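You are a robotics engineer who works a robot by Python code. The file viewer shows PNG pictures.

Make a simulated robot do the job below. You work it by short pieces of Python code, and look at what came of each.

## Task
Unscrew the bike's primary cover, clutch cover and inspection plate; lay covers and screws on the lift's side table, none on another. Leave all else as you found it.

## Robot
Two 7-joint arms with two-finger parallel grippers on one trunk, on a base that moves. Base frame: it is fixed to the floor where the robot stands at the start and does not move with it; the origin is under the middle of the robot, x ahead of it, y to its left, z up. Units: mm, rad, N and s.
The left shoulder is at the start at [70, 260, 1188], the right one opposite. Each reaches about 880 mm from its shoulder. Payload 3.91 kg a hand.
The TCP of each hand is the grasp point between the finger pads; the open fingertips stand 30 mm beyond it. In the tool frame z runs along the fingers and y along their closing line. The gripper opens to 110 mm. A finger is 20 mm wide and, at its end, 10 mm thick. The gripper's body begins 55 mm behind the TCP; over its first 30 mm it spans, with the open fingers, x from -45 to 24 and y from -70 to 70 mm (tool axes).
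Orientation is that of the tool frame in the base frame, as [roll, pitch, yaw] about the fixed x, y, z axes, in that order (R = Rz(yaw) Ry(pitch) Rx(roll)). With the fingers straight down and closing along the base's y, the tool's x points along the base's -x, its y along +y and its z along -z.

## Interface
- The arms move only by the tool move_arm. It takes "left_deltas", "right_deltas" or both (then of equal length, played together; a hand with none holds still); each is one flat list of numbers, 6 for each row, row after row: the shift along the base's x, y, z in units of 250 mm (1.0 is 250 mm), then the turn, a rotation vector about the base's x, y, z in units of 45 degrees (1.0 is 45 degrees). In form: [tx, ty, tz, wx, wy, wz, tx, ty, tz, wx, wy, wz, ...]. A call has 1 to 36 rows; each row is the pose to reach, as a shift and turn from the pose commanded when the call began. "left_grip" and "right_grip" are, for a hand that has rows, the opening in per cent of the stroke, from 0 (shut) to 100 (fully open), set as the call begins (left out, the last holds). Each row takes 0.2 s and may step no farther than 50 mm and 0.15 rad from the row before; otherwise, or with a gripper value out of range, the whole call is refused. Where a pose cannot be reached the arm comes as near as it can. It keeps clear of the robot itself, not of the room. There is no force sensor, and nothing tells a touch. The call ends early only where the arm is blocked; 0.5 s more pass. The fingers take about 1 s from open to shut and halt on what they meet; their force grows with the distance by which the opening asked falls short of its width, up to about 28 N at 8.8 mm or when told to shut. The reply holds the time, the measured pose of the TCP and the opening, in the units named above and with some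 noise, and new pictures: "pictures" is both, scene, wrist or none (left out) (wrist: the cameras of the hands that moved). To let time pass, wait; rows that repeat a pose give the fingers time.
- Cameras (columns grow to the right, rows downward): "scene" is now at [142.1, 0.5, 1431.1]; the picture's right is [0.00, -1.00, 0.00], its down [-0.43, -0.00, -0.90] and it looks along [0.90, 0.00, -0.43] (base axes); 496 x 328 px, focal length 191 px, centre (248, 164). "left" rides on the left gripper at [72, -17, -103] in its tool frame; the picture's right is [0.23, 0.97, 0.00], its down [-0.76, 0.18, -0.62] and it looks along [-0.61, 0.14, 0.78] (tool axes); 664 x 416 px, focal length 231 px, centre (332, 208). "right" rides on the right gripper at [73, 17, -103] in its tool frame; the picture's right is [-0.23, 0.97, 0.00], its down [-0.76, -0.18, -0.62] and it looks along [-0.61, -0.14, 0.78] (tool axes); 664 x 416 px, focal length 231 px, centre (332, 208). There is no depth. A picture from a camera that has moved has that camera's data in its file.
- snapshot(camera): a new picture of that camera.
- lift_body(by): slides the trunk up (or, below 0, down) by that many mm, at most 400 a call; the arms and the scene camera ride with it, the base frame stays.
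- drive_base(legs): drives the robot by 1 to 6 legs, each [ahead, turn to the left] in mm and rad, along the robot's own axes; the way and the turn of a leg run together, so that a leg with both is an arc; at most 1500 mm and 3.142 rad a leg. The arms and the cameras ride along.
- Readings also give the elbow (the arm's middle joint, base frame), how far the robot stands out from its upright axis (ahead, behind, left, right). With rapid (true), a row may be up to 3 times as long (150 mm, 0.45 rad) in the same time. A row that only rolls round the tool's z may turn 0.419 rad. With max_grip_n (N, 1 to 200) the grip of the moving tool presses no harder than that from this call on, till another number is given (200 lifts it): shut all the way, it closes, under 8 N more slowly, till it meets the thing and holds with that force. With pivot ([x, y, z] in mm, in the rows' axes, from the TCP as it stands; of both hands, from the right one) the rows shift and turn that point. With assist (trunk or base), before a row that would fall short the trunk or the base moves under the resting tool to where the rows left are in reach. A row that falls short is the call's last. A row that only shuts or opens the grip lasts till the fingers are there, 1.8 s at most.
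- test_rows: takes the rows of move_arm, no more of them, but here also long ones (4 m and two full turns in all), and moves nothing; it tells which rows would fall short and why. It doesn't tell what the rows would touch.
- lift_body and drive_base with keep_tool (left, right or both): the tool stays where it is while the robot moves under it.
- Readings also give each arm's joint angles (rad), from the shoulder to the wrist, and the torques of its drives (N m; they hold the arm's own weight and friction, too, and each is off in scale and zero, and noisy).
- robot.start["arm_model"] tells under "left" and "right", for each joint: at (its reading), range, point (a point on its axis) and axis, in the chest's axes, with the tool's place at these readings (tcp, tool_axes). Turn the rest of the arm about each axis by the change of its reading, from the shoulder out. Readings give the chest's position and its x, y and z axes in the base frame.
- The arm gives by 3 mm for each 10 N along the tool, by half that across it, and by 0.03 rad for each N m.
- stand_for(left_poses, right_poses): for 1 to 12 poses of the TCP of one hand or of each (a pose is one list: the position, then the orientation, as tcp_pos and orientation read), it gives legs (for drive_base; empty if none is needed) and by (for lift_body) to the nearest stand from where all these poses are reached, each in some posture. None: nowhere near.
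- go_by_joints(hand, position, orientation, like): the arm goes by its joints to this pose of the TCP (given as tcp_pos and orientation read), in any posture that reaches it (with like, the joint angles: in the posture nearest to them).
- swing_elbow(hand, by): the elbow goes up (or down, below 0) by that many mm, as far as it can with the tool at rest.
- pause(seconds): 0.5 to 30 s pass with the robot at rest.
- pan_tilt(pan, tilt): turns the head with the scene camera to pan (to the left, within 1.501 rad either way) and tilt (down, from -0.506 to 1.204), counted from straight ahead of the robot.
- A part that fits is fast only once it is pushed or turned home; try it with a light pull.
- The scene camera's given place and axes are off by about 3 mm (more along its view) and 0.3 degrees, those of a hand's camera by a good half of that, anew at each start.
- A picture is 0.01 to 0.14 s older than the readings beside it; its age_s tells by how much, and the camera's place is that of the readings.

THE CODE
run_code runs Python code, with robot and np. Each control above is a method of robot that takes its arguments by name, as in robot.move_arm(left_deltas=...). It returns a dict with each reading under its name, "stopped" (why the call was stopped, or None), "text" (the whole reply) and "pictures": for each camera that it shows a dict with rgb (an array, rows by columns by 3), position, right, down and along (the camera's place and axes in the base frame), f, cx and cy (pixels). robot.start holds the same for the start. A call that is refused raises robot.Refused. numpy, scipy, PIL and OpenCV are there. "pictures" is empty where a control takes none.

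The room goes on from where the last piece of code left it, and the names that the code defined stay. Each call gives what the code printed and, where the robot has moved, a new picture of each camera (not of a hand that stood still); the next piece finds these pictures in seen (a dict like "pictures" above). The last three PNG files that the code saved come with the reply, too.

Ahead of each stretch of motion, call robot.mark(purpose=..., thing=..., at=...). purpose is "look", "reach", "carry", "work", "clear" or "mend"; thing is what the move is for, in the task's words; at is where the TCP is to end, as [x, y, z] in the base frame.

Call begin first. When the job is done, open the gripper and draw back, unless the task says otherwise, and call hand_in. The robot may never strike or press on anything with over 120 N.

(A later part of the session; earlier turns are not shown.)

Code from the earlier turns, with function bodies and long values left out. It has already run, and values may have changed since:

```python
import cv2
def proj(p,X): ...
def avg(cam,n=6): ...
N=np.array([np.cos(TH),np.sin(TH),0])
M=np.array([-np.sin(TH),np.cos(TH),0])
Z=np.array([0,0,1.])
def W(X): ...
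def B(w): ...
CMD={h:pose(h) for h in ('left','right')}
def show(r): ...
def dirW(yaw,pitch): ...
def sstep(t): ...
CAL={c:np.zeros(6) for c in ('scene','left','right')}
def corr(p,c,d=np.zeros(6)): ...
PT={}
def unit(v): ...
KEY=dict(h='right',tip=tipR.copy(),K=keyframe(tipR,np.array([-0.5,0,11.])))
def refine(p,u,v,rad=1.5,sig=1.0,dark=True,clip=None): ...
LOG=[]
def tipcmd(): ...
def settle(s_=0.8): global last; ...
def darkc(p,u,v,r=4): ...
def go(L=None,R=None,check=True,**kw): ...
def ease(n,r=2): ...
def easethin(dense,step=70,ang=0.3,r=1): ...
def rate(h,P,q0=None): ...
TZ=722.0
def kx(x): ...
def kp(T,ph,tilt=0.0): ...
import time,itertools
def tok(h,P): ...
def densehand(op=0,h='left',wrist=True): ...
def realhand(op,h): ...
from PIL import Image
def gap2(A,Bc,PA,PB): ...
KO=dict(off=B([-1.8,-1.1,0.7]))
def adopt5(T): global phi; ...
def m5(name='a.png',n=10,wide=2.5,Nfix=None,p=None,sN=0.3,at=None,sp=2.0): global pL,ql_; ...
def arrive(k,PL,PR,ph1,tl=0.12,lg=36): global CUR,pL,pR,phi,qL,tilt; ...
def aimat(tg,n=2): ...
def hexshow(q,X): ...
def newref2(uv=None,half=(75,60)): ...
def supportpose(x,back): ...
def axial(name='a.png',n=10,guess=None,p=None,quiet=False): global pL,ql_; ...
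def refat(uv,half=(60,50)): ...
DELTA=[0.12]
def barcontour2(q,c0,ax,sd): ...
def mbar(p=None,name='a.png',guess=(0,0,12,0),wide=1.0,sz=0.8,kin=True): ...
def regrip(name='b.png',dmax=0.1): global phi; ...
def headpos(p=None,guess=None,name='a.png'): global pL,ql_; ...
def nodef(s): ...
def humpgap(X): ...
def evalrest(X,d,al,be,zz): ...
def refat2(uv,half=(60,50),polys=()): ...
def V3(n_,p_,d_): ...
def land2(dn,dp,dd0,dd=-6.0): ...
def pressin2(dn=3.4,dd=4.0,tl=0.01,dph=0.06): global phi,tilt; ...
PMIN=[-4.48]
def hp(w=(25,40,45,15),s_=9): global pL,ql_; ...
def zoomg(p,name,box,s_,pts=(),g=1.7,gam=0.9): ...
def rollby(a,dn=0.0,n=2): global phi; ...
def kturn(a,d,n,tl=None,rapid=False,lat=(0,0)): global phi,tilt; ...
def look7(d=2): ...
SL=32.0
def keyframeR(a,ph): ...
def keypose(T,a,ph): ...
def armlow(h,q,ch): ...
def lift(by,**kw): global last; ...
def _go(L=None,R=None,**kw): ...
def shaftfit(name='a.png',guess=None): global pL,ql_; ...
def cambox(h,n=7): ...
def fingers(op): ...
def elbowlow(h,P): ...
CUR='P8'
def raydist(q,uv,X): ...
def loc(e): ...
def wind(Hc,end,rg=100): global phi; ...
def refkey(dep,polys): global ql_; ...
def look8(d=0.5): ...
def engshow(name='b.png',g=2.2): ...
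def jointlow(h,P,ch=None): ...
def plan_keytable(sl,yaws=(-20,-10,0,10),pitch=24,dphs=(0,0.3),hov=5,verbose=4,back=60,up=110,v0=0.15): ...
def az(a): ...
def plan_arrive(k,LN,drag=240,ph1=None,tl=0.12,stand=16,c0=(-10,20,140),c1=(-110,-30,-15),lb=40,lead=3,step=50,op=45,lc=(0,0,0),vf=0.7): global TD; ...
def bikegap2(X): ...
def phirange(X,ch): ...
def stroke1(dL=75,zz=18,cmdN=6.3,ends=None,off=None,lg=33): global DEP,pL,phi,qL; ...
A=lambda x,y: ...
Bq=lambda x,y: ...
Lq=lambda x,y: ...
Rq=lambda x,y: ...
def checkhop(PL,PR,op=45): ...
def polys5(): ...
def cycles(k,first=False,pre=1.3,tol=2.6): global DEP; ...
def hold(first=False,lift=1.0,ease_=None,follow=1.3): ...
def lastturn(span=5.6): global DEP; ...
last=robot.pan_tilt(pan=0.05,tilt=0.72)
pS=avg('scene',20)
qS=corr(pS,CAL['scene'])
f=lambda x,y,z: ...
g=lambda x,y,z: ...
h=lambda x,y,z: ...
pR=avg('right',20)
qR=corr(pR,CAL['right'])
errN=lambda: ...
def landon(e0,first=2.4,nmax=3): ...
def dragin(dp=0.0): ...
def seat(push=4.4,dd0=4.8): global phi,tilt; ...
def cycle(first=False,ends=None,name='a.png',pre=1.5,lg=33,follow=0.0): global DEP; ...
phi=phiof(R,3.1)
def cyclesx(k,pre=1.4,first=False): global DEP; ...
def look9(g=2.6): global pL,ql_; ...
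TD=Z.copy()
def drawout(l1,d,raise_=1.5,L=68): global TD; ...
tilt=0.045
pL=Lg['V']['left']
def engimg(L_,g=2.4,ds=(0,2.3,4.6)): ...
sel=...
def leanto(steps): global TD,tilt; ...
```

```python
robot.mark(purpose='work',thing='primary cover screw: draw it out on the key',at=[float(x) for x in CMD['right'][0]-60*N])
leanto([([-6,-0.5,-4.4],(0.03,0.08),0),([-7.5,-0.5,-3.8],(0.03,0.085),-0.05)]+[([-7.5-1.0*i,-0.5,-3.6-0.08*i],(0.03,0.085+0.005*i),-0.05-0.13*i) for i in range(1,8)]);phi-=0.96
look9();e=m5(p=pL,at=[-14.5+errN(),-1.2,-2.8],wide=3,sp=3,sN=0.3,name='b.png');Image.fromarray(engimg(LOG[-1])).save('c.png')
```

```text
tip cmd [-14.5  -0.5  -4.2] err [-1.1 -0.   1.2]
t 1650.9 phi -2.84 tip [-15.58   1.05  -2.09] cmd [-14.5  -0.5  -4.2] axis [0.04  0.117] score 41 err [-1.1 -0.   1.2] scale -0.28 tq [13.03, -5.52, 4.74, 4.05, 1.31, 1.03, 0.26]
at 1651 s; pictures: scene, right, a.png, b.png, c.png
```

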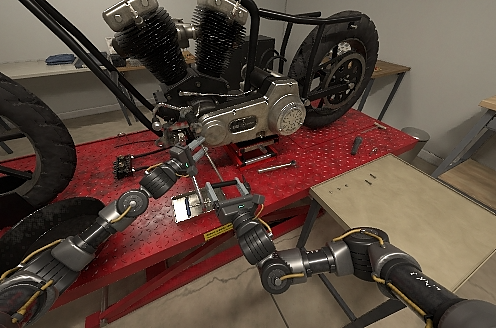

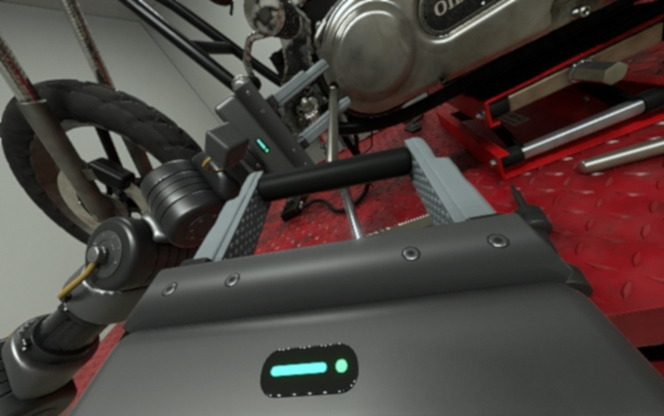

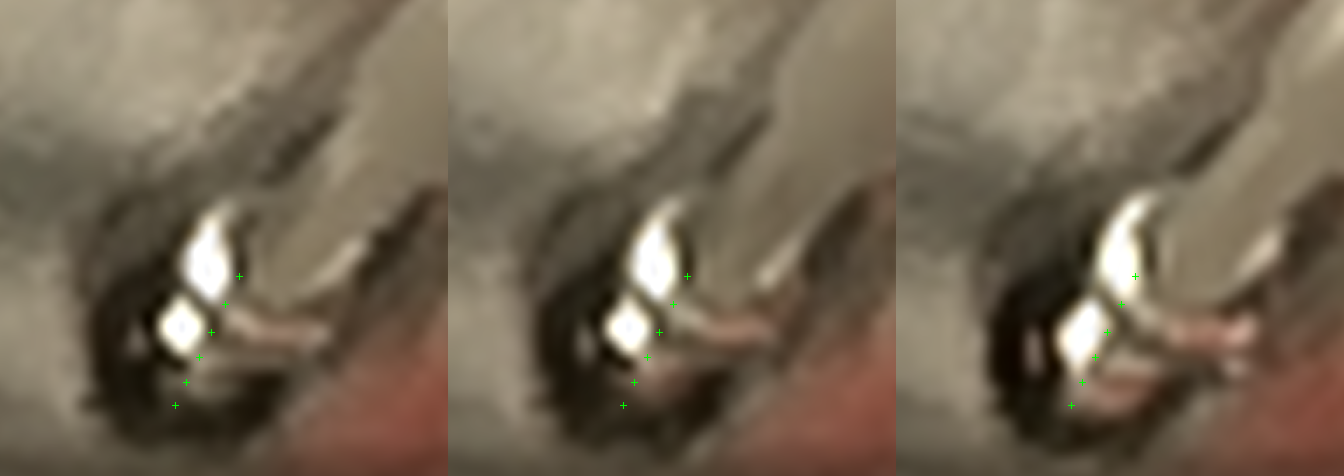

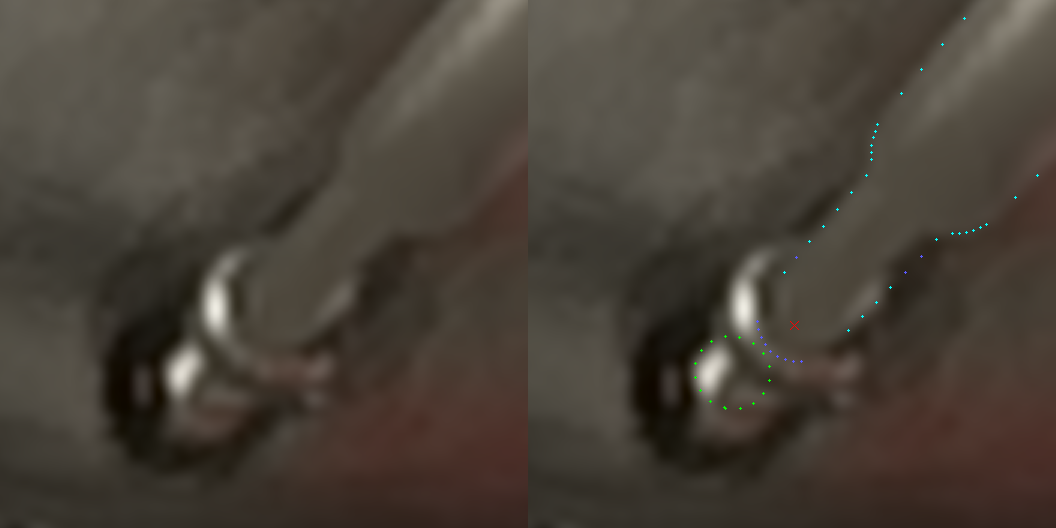

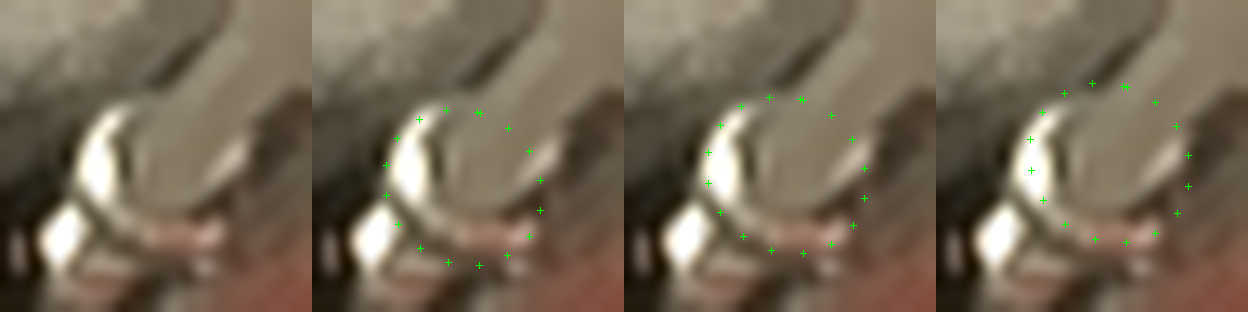

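```python
l1=0.22*Z+0.04*M;P=drawout(l1,[-1,-0.03,-0.13],raise_=0.0)
go(L=[CMD['left']],R=P,lg=74,quiet=True);tilt=float(np.linalg.norm(l1));TD=unit(l1);settle(0.5)
pL=avg('left',12);qL=corr(pL,CAL['left']);u=proj(qL,tipcmd());zoomg(pL,'b.png',(int(u[0])-55,int(u[1])-40,int(u[0])+45,int(u[1])+60),9,pts=[u],g=1.7)
res=plan_keytable((610,-460),yaws=(-40,-30,-20,-10),dphs=(0,-0.3,0.4))
```

```text
True [29, 27, 26, 25, 26, 26, 27, 28, 29, 30, 31, 31] [37, 40, 45, 49, 52, 56, 64, 74, 84, 94, 100, 103] [906. 847.] {'n': 12, 'err': np.float64(0.0), 'marg': np.float64(0.11), 'travel': np.float64(0.6), 'maxstep': np.float64(0.06), 'q': array([ 0.75,  0.18, -1.93,  1.85,  1.36, -0.37, -2.56])}
({'n': 17, 'err': np.float64(0.0), 'marg': np.float64(0.09), 'travel': np.float64(2.4), 'maxstep': np.float64(0.17), 'q': array([ 0.64,  1.45, -1.83,  2.14,  0.82, -0.35, -2.1 ])}, -20, -0.3, 89, array([885., 860.]))
({'n': 15, 'err': np.float64(0.0), 'marg': np.float64(0.0), 'travel': np.float64(2.2), 'maxstep': np.float64(0.17), 'q': array([ 0.09,  0.87, -1.2 ,  2.36,  1.45, -0.77, -2.37])}, -40, 0.4, 73, array([863., 854.]))
({'n': 17, 'err': np.float64(0.0), 'marg': np.float64(0.09), 'travel': np.float64(2.5), 'maxstep': np.float64(0.17), 'q': array([ 0.64,  1.44, -1.83,  2.14,  0.83, -0.35, -1.81])}, -20, 0, 85, array([885., 860.]))
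({'n': 16, 'err': np.float64(0.0), 'marg': np.float64(0.0), 'travel': np.float64(2.3), 'maxstep': np.float64(0.14), 'q': array([ 0.45,  1.25, -1.7 ,  2.28,  1.17, -0.63, -2.15])}, -30, 0, 85, array([881., 855.]))
at 1654 s; pictures: scene, right, left, b.png
```

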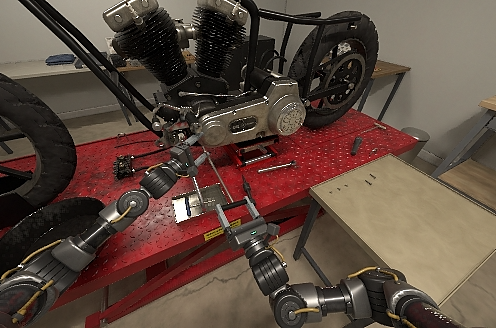

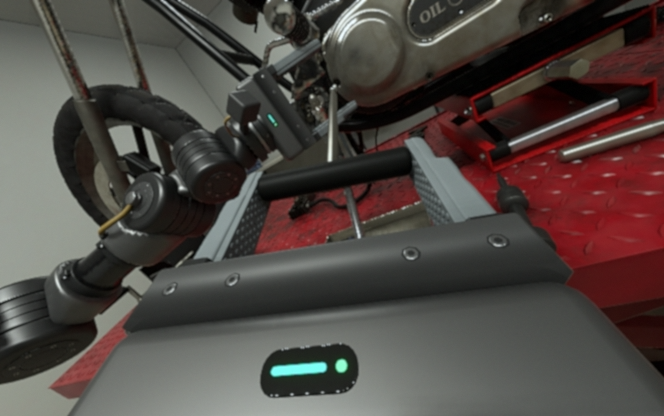

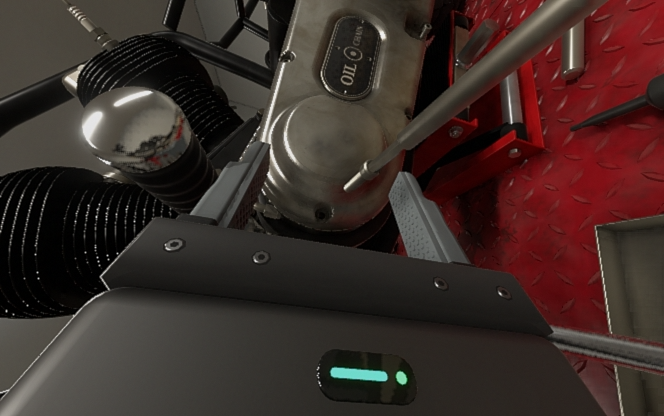

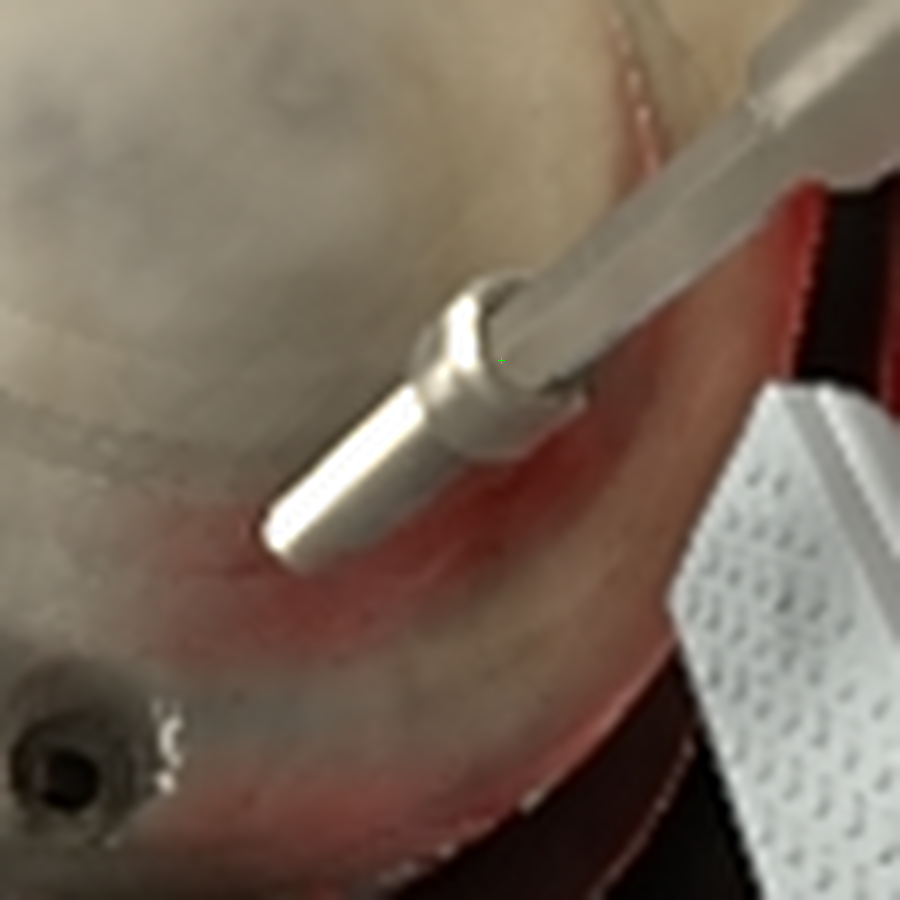

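```python
def plan_keytable2(sl,yaws=(-40,-30,-20),dphs=(0,-0.3,0.4),c0=(-50,-260,-20),c1=(230,50,110),pend=56,verbose=3):
    p0,R0=CMD['right'];T0=tipcmd();a0=R0@KEY['K'][:,2];ph0=phi;res=[];w0=W(a0);y0=np.degrees(np.arctan2(w0[1],w0[0]));pt0=-np.degrees(np.arcsin(w0[2]));pitch=24
    for yaw,dph in itertools.product(yaws,dphs):
        a1=B(dirW(yaw,pitch));E=B([sl[0],sl[1],TZ+6]);T1=E-SL*a1+4*Z;D=[];C0=T0+B(c0);C1=T1+B(c1)
        for t in np.linspace(0,1,150):
            T=(1-t)**3*T0+3*t*(1-t)**2*C0+3*t*t*(1-t)*C1+t**3*T1;u=sstep(t);T=T-25*N*np.sin(np.pi*min(1,t*2.5))*(t<0.4)
            need=np.degrees(np.arcsin(np.clip((TZ+135-T[2])/260,-1,1)));pt=max(pt0+(3-pt0)*min(1,t/0.6),min(pitch,need+(pitch-np.degrees(np.arcsin((TZ+135-T1[2])/260)))*t**4))
            D.append(keypose(T,B(dirW(y0+(yaw-y0)*u,pt)),ph0+dph*u))
        P=easethin(D,step=38,ang=0.12,r=2);n1=len(P)
        for t in ease(8,1):
            a=B(dirW(yaw,pitch+(pend-pitch)*t));P.append(keypose(E+(4-5.5*min(1,2*t))*Z-SL*a,a,ph0+dph))
        p1,R1=P[-1];h=unit(a1*[1,1,0]);P+=[(p1-2*Z,R1),(p1-2*Z-2*h,R1)]
        if not tok('right',P): continue
        a=rate('right',P);low=min(W(p+realhand(90,'right')@R.T)[:,2].min() for p,R in P)-TZ;jl=jointlow('right',P)
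        res.append((a['travel']+2*a['maxstep']-3*min(a['marg'],0.3)+0.05*max(0,840-jl[0])+0.05*max(0,800-jl[1]),P,a,yaw,dph,round(low),jl,n1))
    res.sort(key=lambda t:t[0])
    for r_ in res[:verbose]: print(r_[2:8])
    if res: print([(*W(p+R@KEY['tip']).round().astype(int).tolist(),round(np.degrees(-np.arcsin((R@KEY['K'])[2,2])))) for p,R in res[0][1]])
    return res
KS=np.array([KEY['ctr']+(KEY['tip']-KEY['ctr'])*t for t in np.linspace(0,1.14,120)])
res=plan_keytable2((615,-560));P=res[0][1];print(gap2(densehand(82,'left'),KS,[CMD['left']],P[:7]),[round(bikegap2(W(p+KS@R.T)).min()) for p,R in P[:14]])
```

```text
({'n': 29, 'err': np.float64(0.0), 'marg': np.float64(0.28), 'travel': np.float64(3.9), 'maxstep': np.float64(0.25), 'q': array([ 1.46,  1.3 , -1.46,  1.72, -0.99, -0.16, -1.37])}, -20, -0.3, 88, array([887., 853.]), 19)
({'n': 29, 'err': np.float64(0.0), 'marg': np.float64(0.28), 'travel': np.float64(4.1), 'maxstep': np.float64(0.25), 'q': array([ 1.44,  1.3 , -1.44,  1.73, -0.99, -0.17, -1.07])}, -20, 0, 84, array([887., 853.]), 19)
({'n': 29, 'err': np.float64(0.0), 'marg': np.float64(0.28), 'travel': np.float64(4.3), 'maxstep': np.float64(0.25), 'q': array([ 1.41,  1.3 , -1.4 ,  1.73, -1.  , -0.18, -0.67])}, -20, 0.4, 72, array([887., 853.]), 19)
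[(898, 39, 990, -12), (888, 16, 988, -11), (874, -20, 984, -10), (861, -57, 978, -9), (851, -96, 971, -8), (843, -138, 962, -6), (839, -181, 951, -5), (837, -225, 938, -3), (833, -270, 924, -2), (819, -312, 908, 0), (802, -354, 891, 1), (783, -394, 873, 3), (762, -428, 854, 3), (737, -461, 834, 5), (705, -493, 812, 9), (669, -518, 789, 14), (629, -537, 766, 19), (602, -547, 752, 22), (588, -550, 745, 24), (588, -550, 745, 26), (589, -551, 746, 31), (590, -551, 747, 35), (592, -552, 747, 40), (594, -552, 749, 45), (595, -553, 751, 49), (597, -554, 752, 54), (598, -554, 753, 56), (598, -554, 751, 56), (596, -553, 751, 56)]
[28, 30, 57, 93, 133, 175, 218] [27, 37, 51, 65, 92, 100, 104, 80, 67, 77, 98, 111, 93, 72]
at 1654 s; pictures: scene
```

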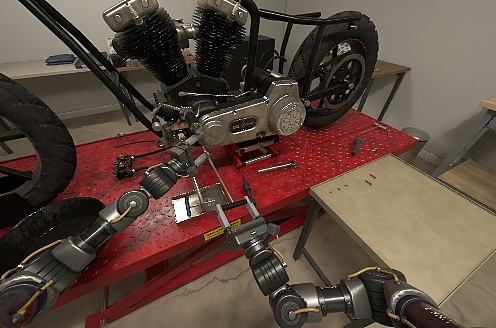

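```python
_,P,a,yaw,dph,low,jl,n1=res[0]
robot.mark(purpose='carry',thing='primary cover screw, on the key, to the side table',at=[float(x) for x in P[-1][0]])
go(R=P,quiet=True);phi+=dph;settle(0.5);show(last)
def looktable():
    global pS,pR,qS,qR
    pS=avg('scene',12);qS=corr(pS,CAL['scene']);u=proj(qS,tipcmd());zoomg(pS,'b.png',(int(u[0])-35,int(u[1])-35,int(u[0])+35,int(u[1])+20),12,pts=[u],g=1.2)
    pR=avg('right',12);qR=corr(pR,CAL['right']);u=proj(qR,tipcmd());zoomg(pR,'c.png',(int(u[0])-35,int(u[1])-40,int(u[0])+45,int(u[1])+25),11,pts=[u],g=1.2)
looktable()
```

```text
t=1661.0 stopped=None
 left W=[ 911.8   67.5 1004. ] err=[ 1.6  1.2 -1.5] rot=[ 0.001  0.    -0.001] grip=81.0 q=[ 0.56  0.64 -0.65  1.77 -0.02 -0.24  2.43]
 right W=[ 460.5 -503.4  958.9] err=[-1.   1.2 -0.1] rot=[-0.001 -0.002 -0.003] grip=89.3 q=[ 1.45  1.3  -1.45  1.73 -0.99 -0.16 -1.37]
at 1661 s; pictures: scene, right, b.png, c.png
```

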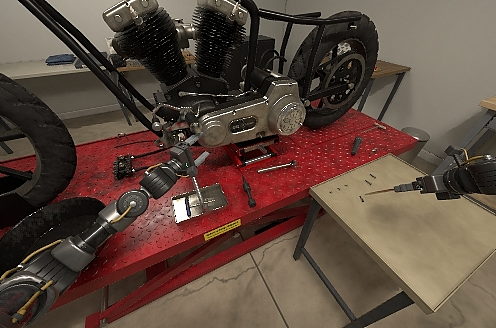

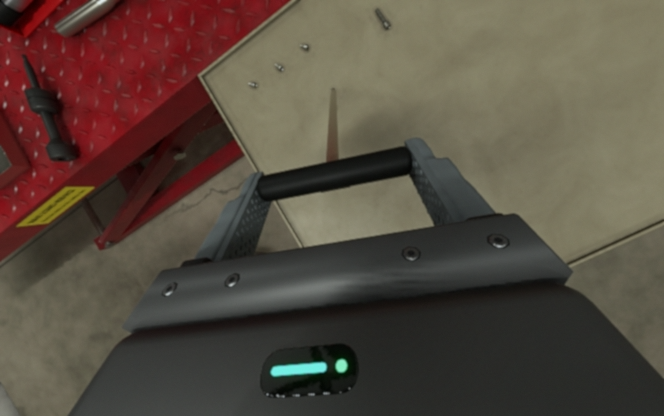

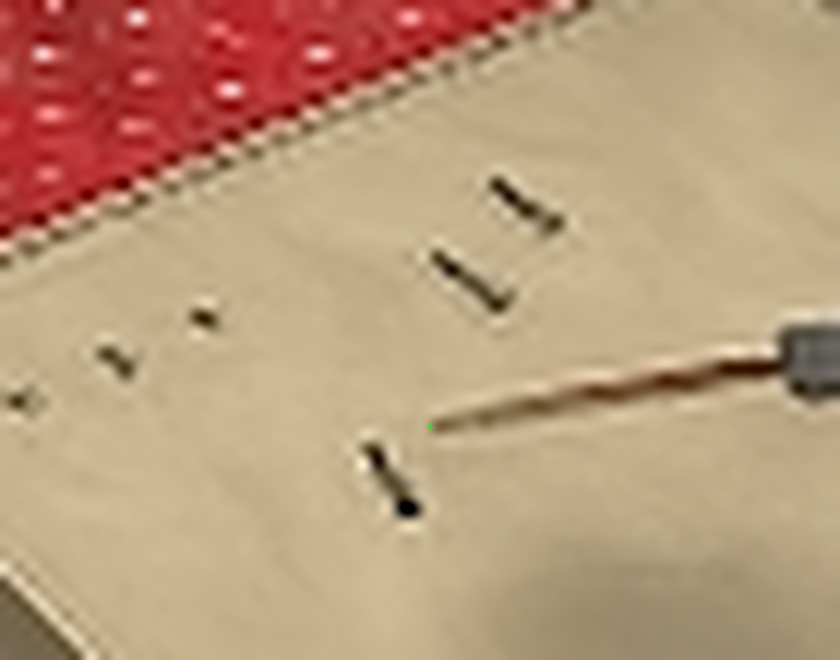

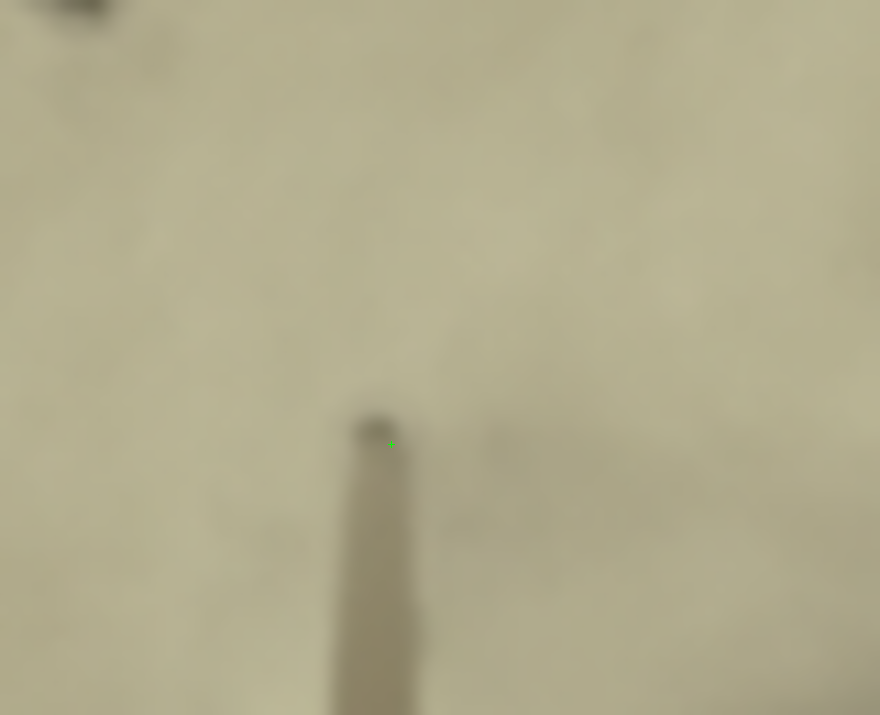

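```python
TAB={'I3':(690,-450),'I2':(690,-500),'I4':(690,-550),'P7':(657,-670),'P8':(672,-722),'P3':(597,-555)}
PMIN[0]=-3.55;DELTA[0]=0.0
PL,PR,ph1,ok=plan_arrive('P4',(60,58,40,15),drag=240,ph1=1.595,stand=19,c0=(20,40,150),c1=(-130,-60,-15),lb=60,lc=(0,-45,-25),lead=4);print(ok)
```

```text
every row is in reach
R {'n': 16, 'err': np.float64(0.0), 'marg': np.float64(0.31), 'travel': np.float64(5.3), 'maxstep': np.float64(0.41), 'q': array([ 1.  ,  0.57, -1.48,  2.03,  0.61, -0.64,  2.38])} [1012.  963.]
L {'n': 16, 'err': np.float64(0.0), 'marg': np.float64(0.36), 'travel': np.float64(1.8), 'maxstep': np.float64(0.18), 'q': array([ 1.24,  0.22, -0.71,  1.33, -1.04, -0.88,  2.64])} [936. 974.]
left-bike [26, 31, 27, 20, 31, 30, 38, 40, 44, 32, 25, 22, 22, 22, 22, 22]
key-bike [2, 26, 63, 97, 99, 99, 99, 99, 99, 99, 99, 99, 73, 41, 20, 11]
left-key [668, 645, 602, 540, 468, 396, 326, 263, 209, 163, 123, 79, 32, 14, 19, 22] hands 61
False
at 1661 s; pictures: scene
```

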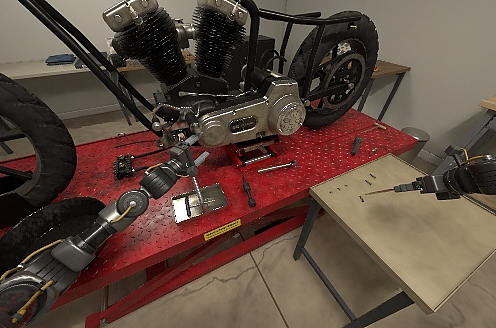

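```python
arrive('P4',PL,PR,ph1,tl=0.12,lg=42)
Image.fromarray(cv2.resize(np.asarray(pL['rgb']).astype(np.uint8),None,fx=2,fy=2)).save('c.png')
```

```text
t=1665.1 stopped=None
 left W=[ 917.3  -90.1 1084.5] err=[ 0.9  0.9 -0.8] rot=[ 0.003  0.004 -0.002] grip=46.1 q=[ 1.25  0.23 -0.74  1.33 -1.04 -0.87  2.66]
 right W=[ 713.9 -120.2 1054.8] err=[-0.8 -1.6  1. ] rot=[-0.001 -0.001  0.001] grip=89.3 q=[ 1.02  0.58 -1.51  2.04  0.62 -0.64  2.39]
predicted [316.8 213. ]
at 1665 s; pictures: scene, right, left, a.png, c.png
```

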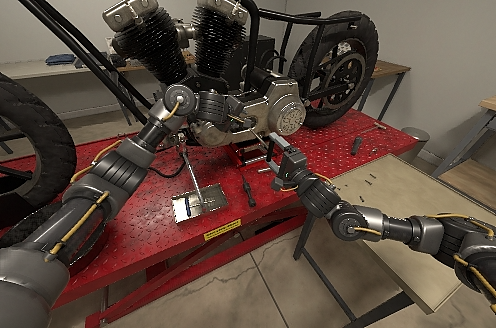

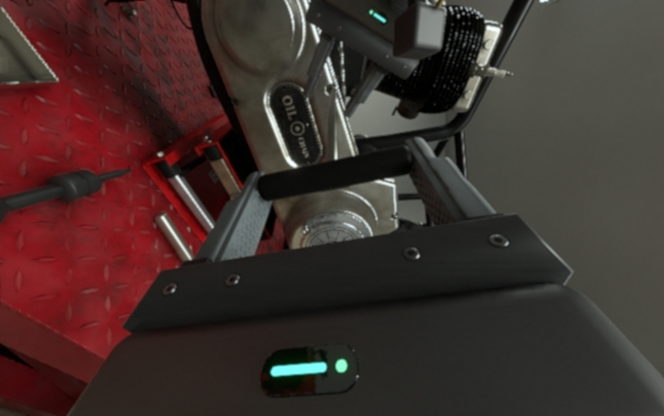

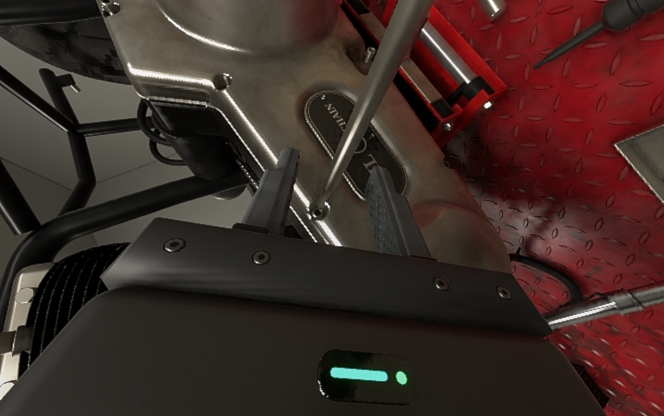

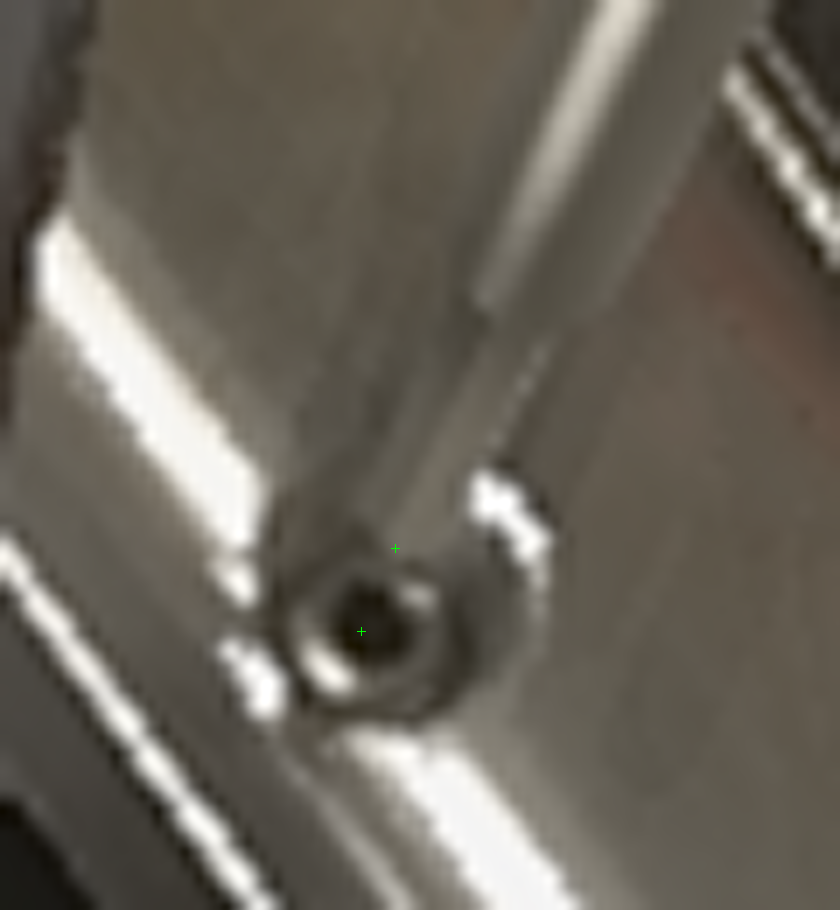

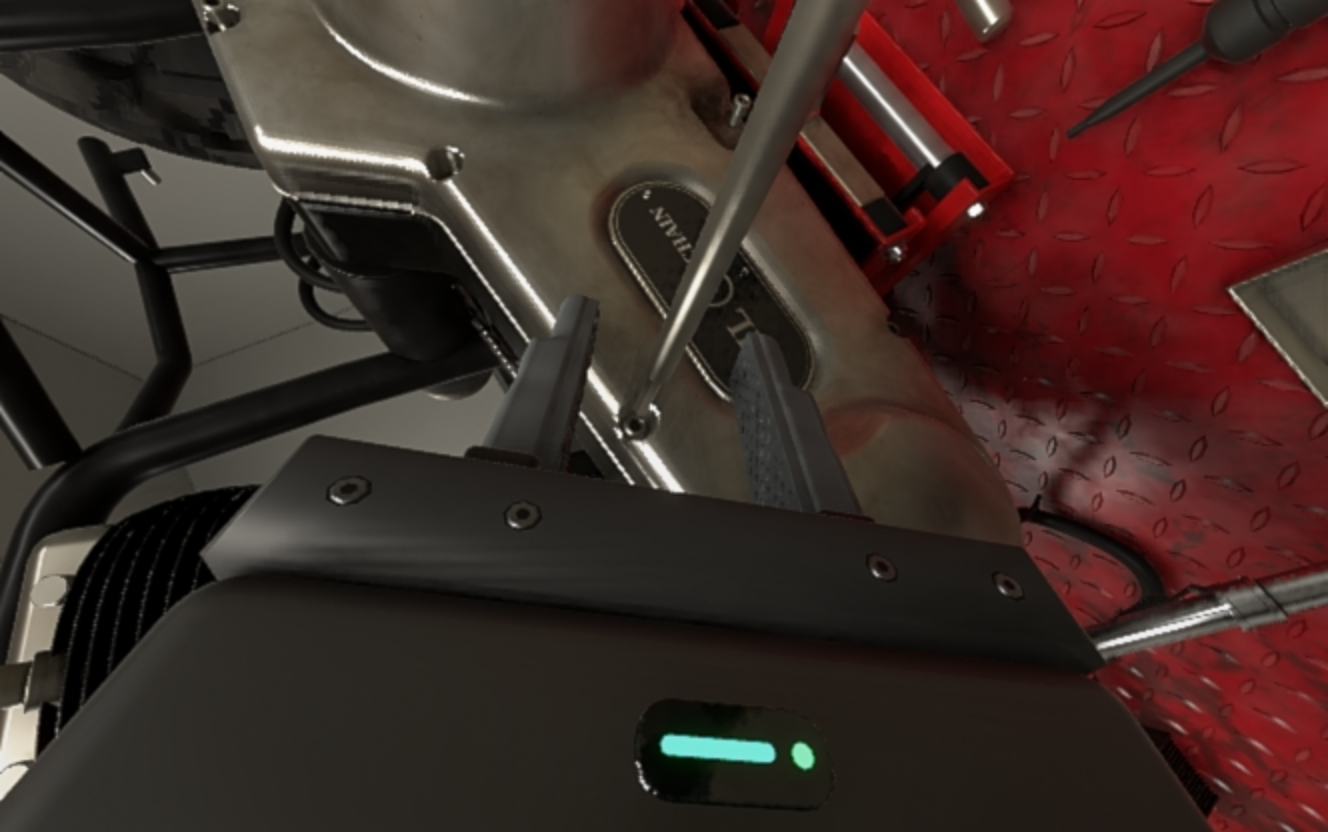

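```python
c=darkc(pL,*refine(pL,317.4,212.6,rad=1.0,sig=2.0),r=5);print(c)
POLY4=[[(125,55),(170,20),(250,45),(335,80),(335,115),(300,140),(272,150),(215,112),(140,108)],[(300,207),(308,207),(312,221),(330,221),(342,243),(305,238)]]
refat2(tuple(c),polys=POLY4)
KO['off']=np.zeros(3);e=m5(p=pL,wide=5,sp=5,at=[-19.3,*W(tipcmd()-PT[CUR])[1:]],name='c.png');print(loc(e))
assert np.abs(e[1:]).max()<5
aimat(W(-4.5*N+1.5*TD),4);e=m5(at=W(-4.5*N+1.5*TD),wide=3,sp=3);print(loc(e))
```

```text
[317.506 212.702]
ref shift [ 0.7 -0.3]
mask 7796
t 1665.1 phi 1.59 tip [-19.34  -0.55   0.07] cmd [-19.    0.7   1.3] axis [0.055 0.098] score 23 err [-0.8 -1.6  1. ] scale 0.00 tq [14.98, 0.57, 6.13, 3.61, 2.46, 0.75, 0.25]
[-19.34   0.51  -0.21]
tip in tool [ -0.6   1.1 252.4]
t 1666.9 phi 1.59 tip [-4.53  0.26  1.18] cmd [-4.2  0.8  1.3] axis [0.055 0.105] score 32 err [-0.9 -0.8  0.5] scale 0.00 tq [15.17, -0.08, 6.29, 3.44, 2.52, 0.71, 0.27]
[-4.53  0.37  1.16]
at 1667 s; pictures: scene, right, b.png, c.png, a.png
```

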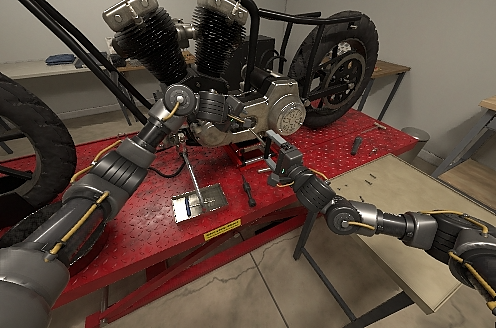

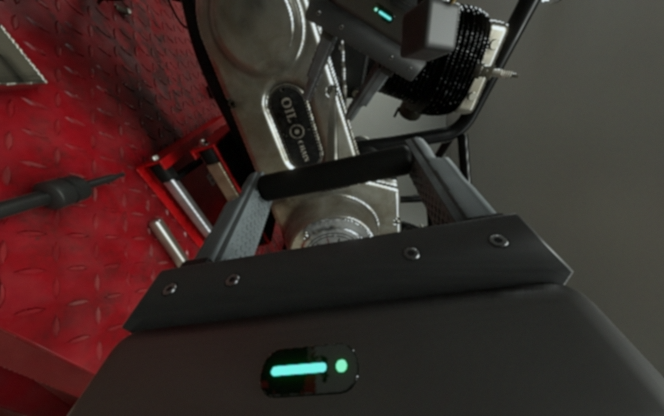

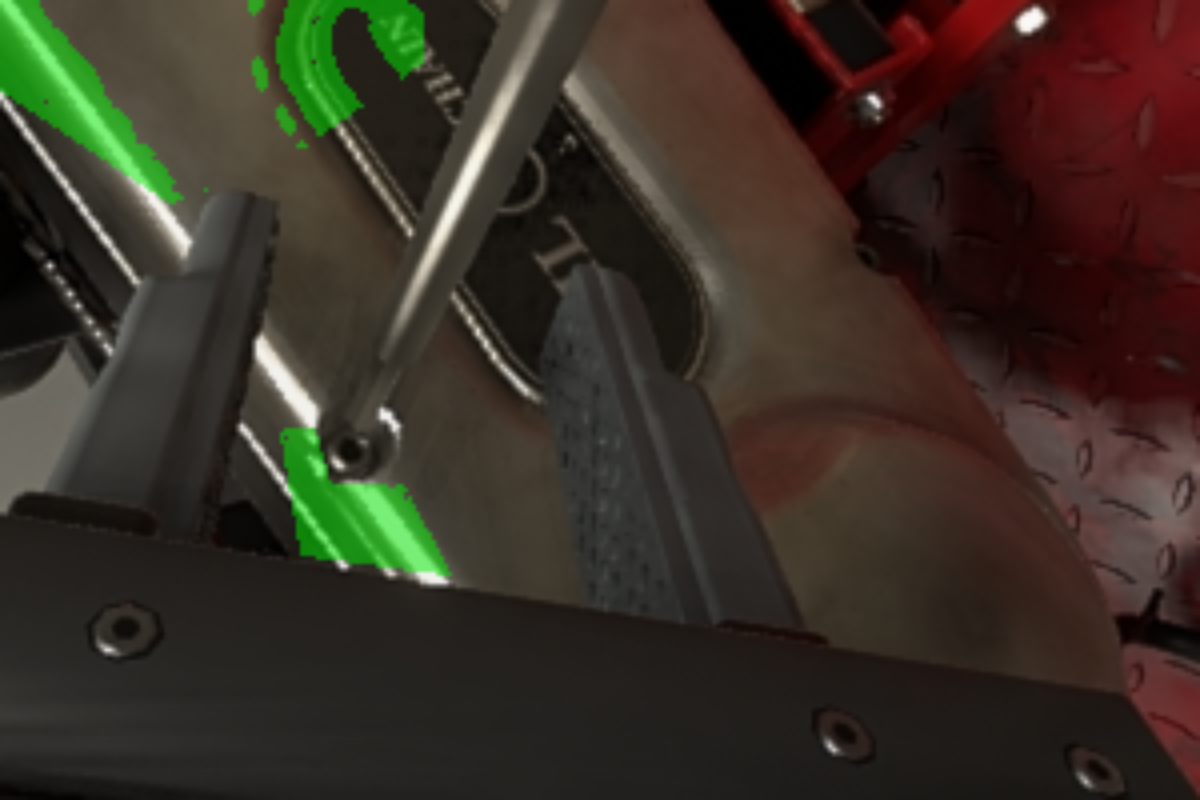

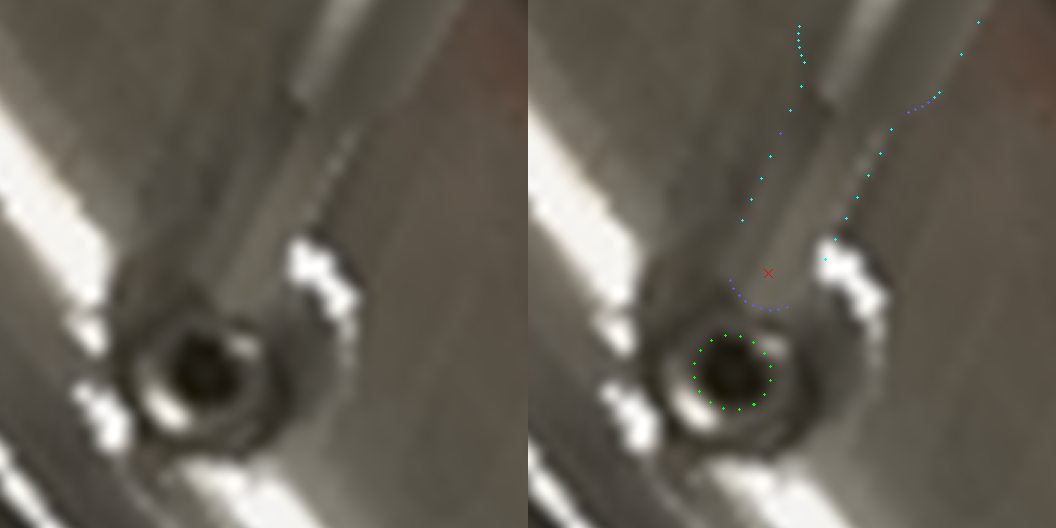

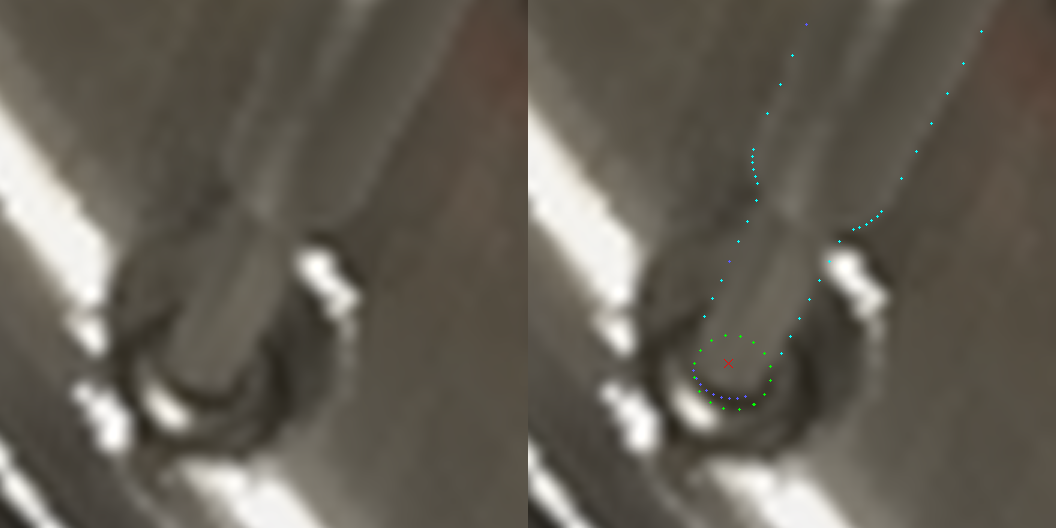

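```python
robot.mark(purpose='work',thing='primary cover screw',at=[float(x) for x in kp(PT[CUR],0.0)[0]])
KO['off']=np.zeros(3)
T0=tipcmd();go(R=[kp(T0+V3(*d),phi,tilt) for d in ([1.4,-0.1,0.2],[4.0,-0.3,0.4],[5.6,-0.3,0.4])],quiet=True);settle(0.5);print('err',errN().round(1))
if errN()<-1.8 or landon(-0.9,first=1.4):
    e=m5(at=W(1.5*TD+0.3*N),wide=2,sp=3,name='b.png');print(loc(e));e=dragin(-0.5*loc(e)[1])
```

```text
err -0.9
err -2.1 t 1669.4 phi 1.59 tip [0.27 1.59 0.82] cmd [2.8 1.2 1.5] axis [0.057 0.106] score 34 err [-2.1  0.3  0.4] scale -0.22 tq [15.81, -0.76, 6.72, 3.0, 2.67, 0.75, 0.27]
[ 0.27 -0.97  1.5 ]
t 1671.2 phi 1.59 tip [0.79 0.22 0.05] cmd [ 3.1 -2.5 -4. ] axis [0.067 0.125] score 38 err [-0.4  0.7 -0. ] scale -0.10 tq [14.17, 0.08, 5.48, 2.82, 1.96, 0.27, 0.27]
[ 0.79 -0.17  0.15]
at 1671 s; pictures: scene, right, b.png, a.png
```

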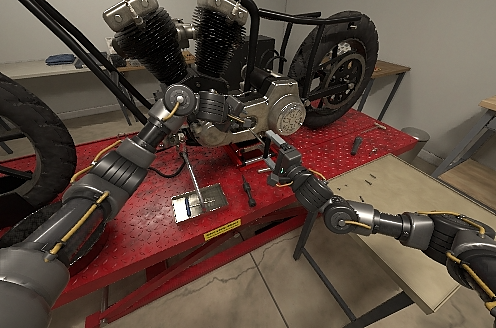

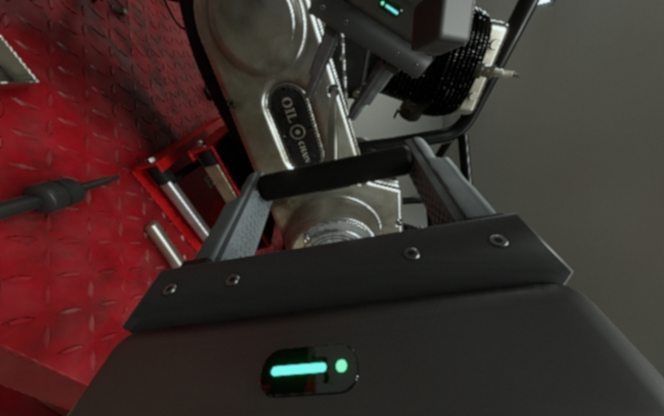

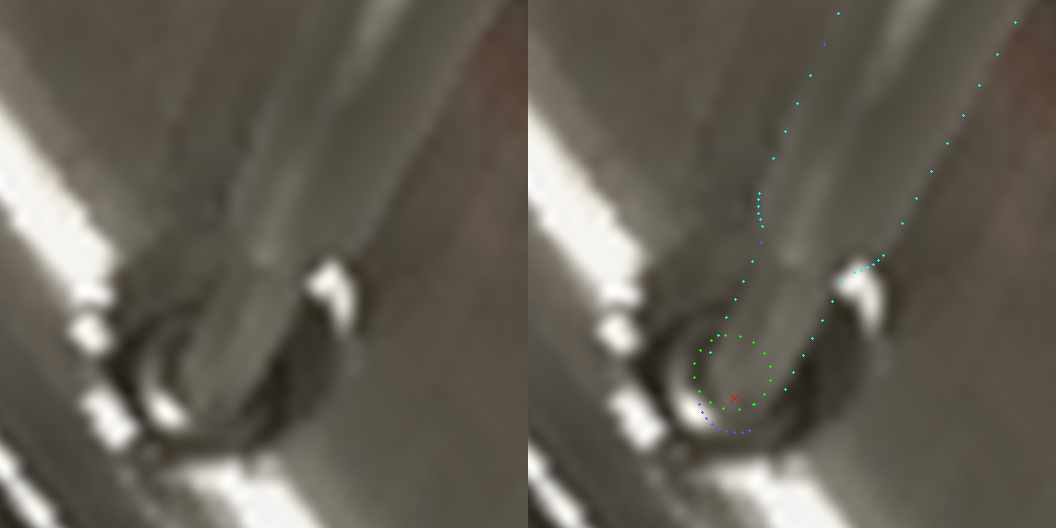

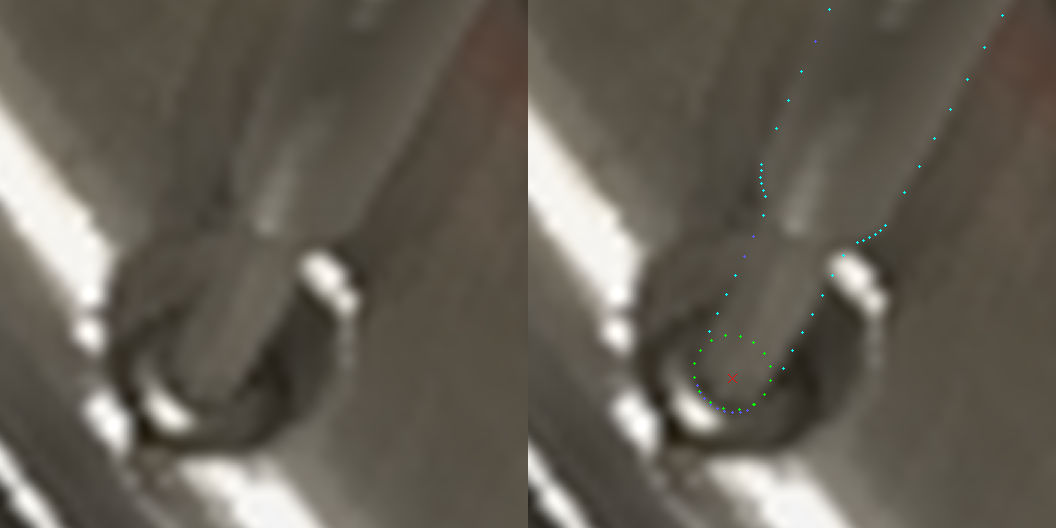

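```python
e=seat(4.8)
```

```text
t 1673.0 phi 1.56 tip [ 4.44  0.34 -0.39] cmd [ 7.9 -0.1  0.2] axis [-0.001 -0.   ] score 42 err [-3.1 -1.3 -1.1] scale -0.28 tq [15.85, -1.54, 6.72, 2.7, 2.4, 0.82, 0.27]
[ 4.44 -0.49 -0.17]
shaft in left tool [ 0.  -0.4 14. ] [-0.849 -0.005  0.529] tip is 64 ahead
at 1673 s; pictures: scene, right, a.png
```

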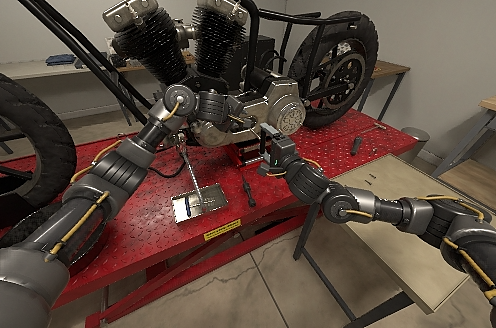

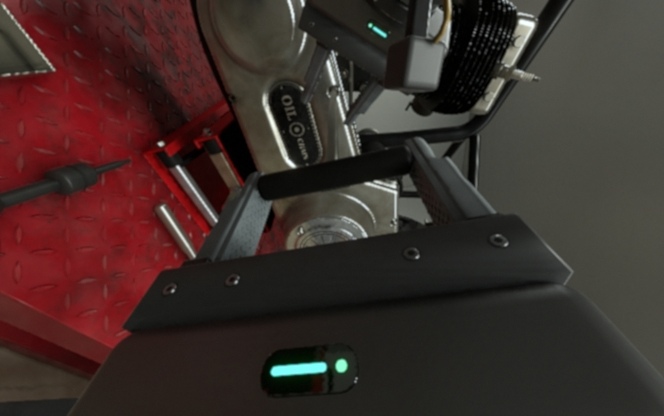

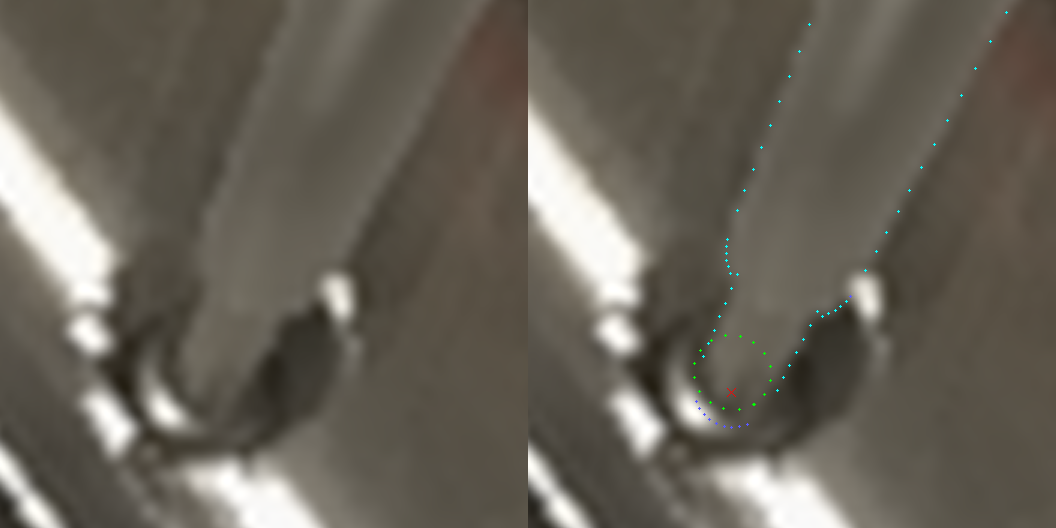

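```python
adopt5(tipcmd()+B([-0.4,0.2,-0.2]));DEP=4.4;PMIN[0]=-3.88
stroke1(dL=69,cmdN=6.6,ends=(-3.85,-3.8,-3.7,-3.6))
```

```text
tip in tool [ -0.4   0.9 252. ]
left moves [-4.7  2.4  2.5] gap 24.0
-3.85 {'n': 18, 'err': np.float64(0.0), 'marg': np.float64(0.0), 'travel': np.float64(5.2), 'maxstep': np.float64(0.32), 'q': array([ 1.8 ,  0.23, -2.57,  1.99,  1.16, -1.04, -2.51])} [17, 14, 11, 10, 19, 32, 45, 44, 31, 20, 14, 12, 12, 19, 32, 45, 53, 52] [1048. 1044.]
t=1677.4 stopped=None
 left W=[ 913.2  -86.9 1085.2] err=[ 1.4  1.7 -2.6] rot=[ 0.003  0.003 -0.001] grip=36.1 q=[ 1.24  0.23 -0.73  1.35 -1.06 -0.88  2.67]
 right W=[ 735.4 -102.6 1076.4] err=[-2.6  1.1 -0.1] rot=[-0.002  0.003  0.005] grip=89.3 q=[ 1.59  0.41 -2.2   2.    0.92 -0.95 -2.69]
 bar [ 3.5 -1.9 18.3] turn 0.008 score 34;[316.606 209.194]
at 1677 s; pictures: scene, right, left, b.png, c.png, a.png
```

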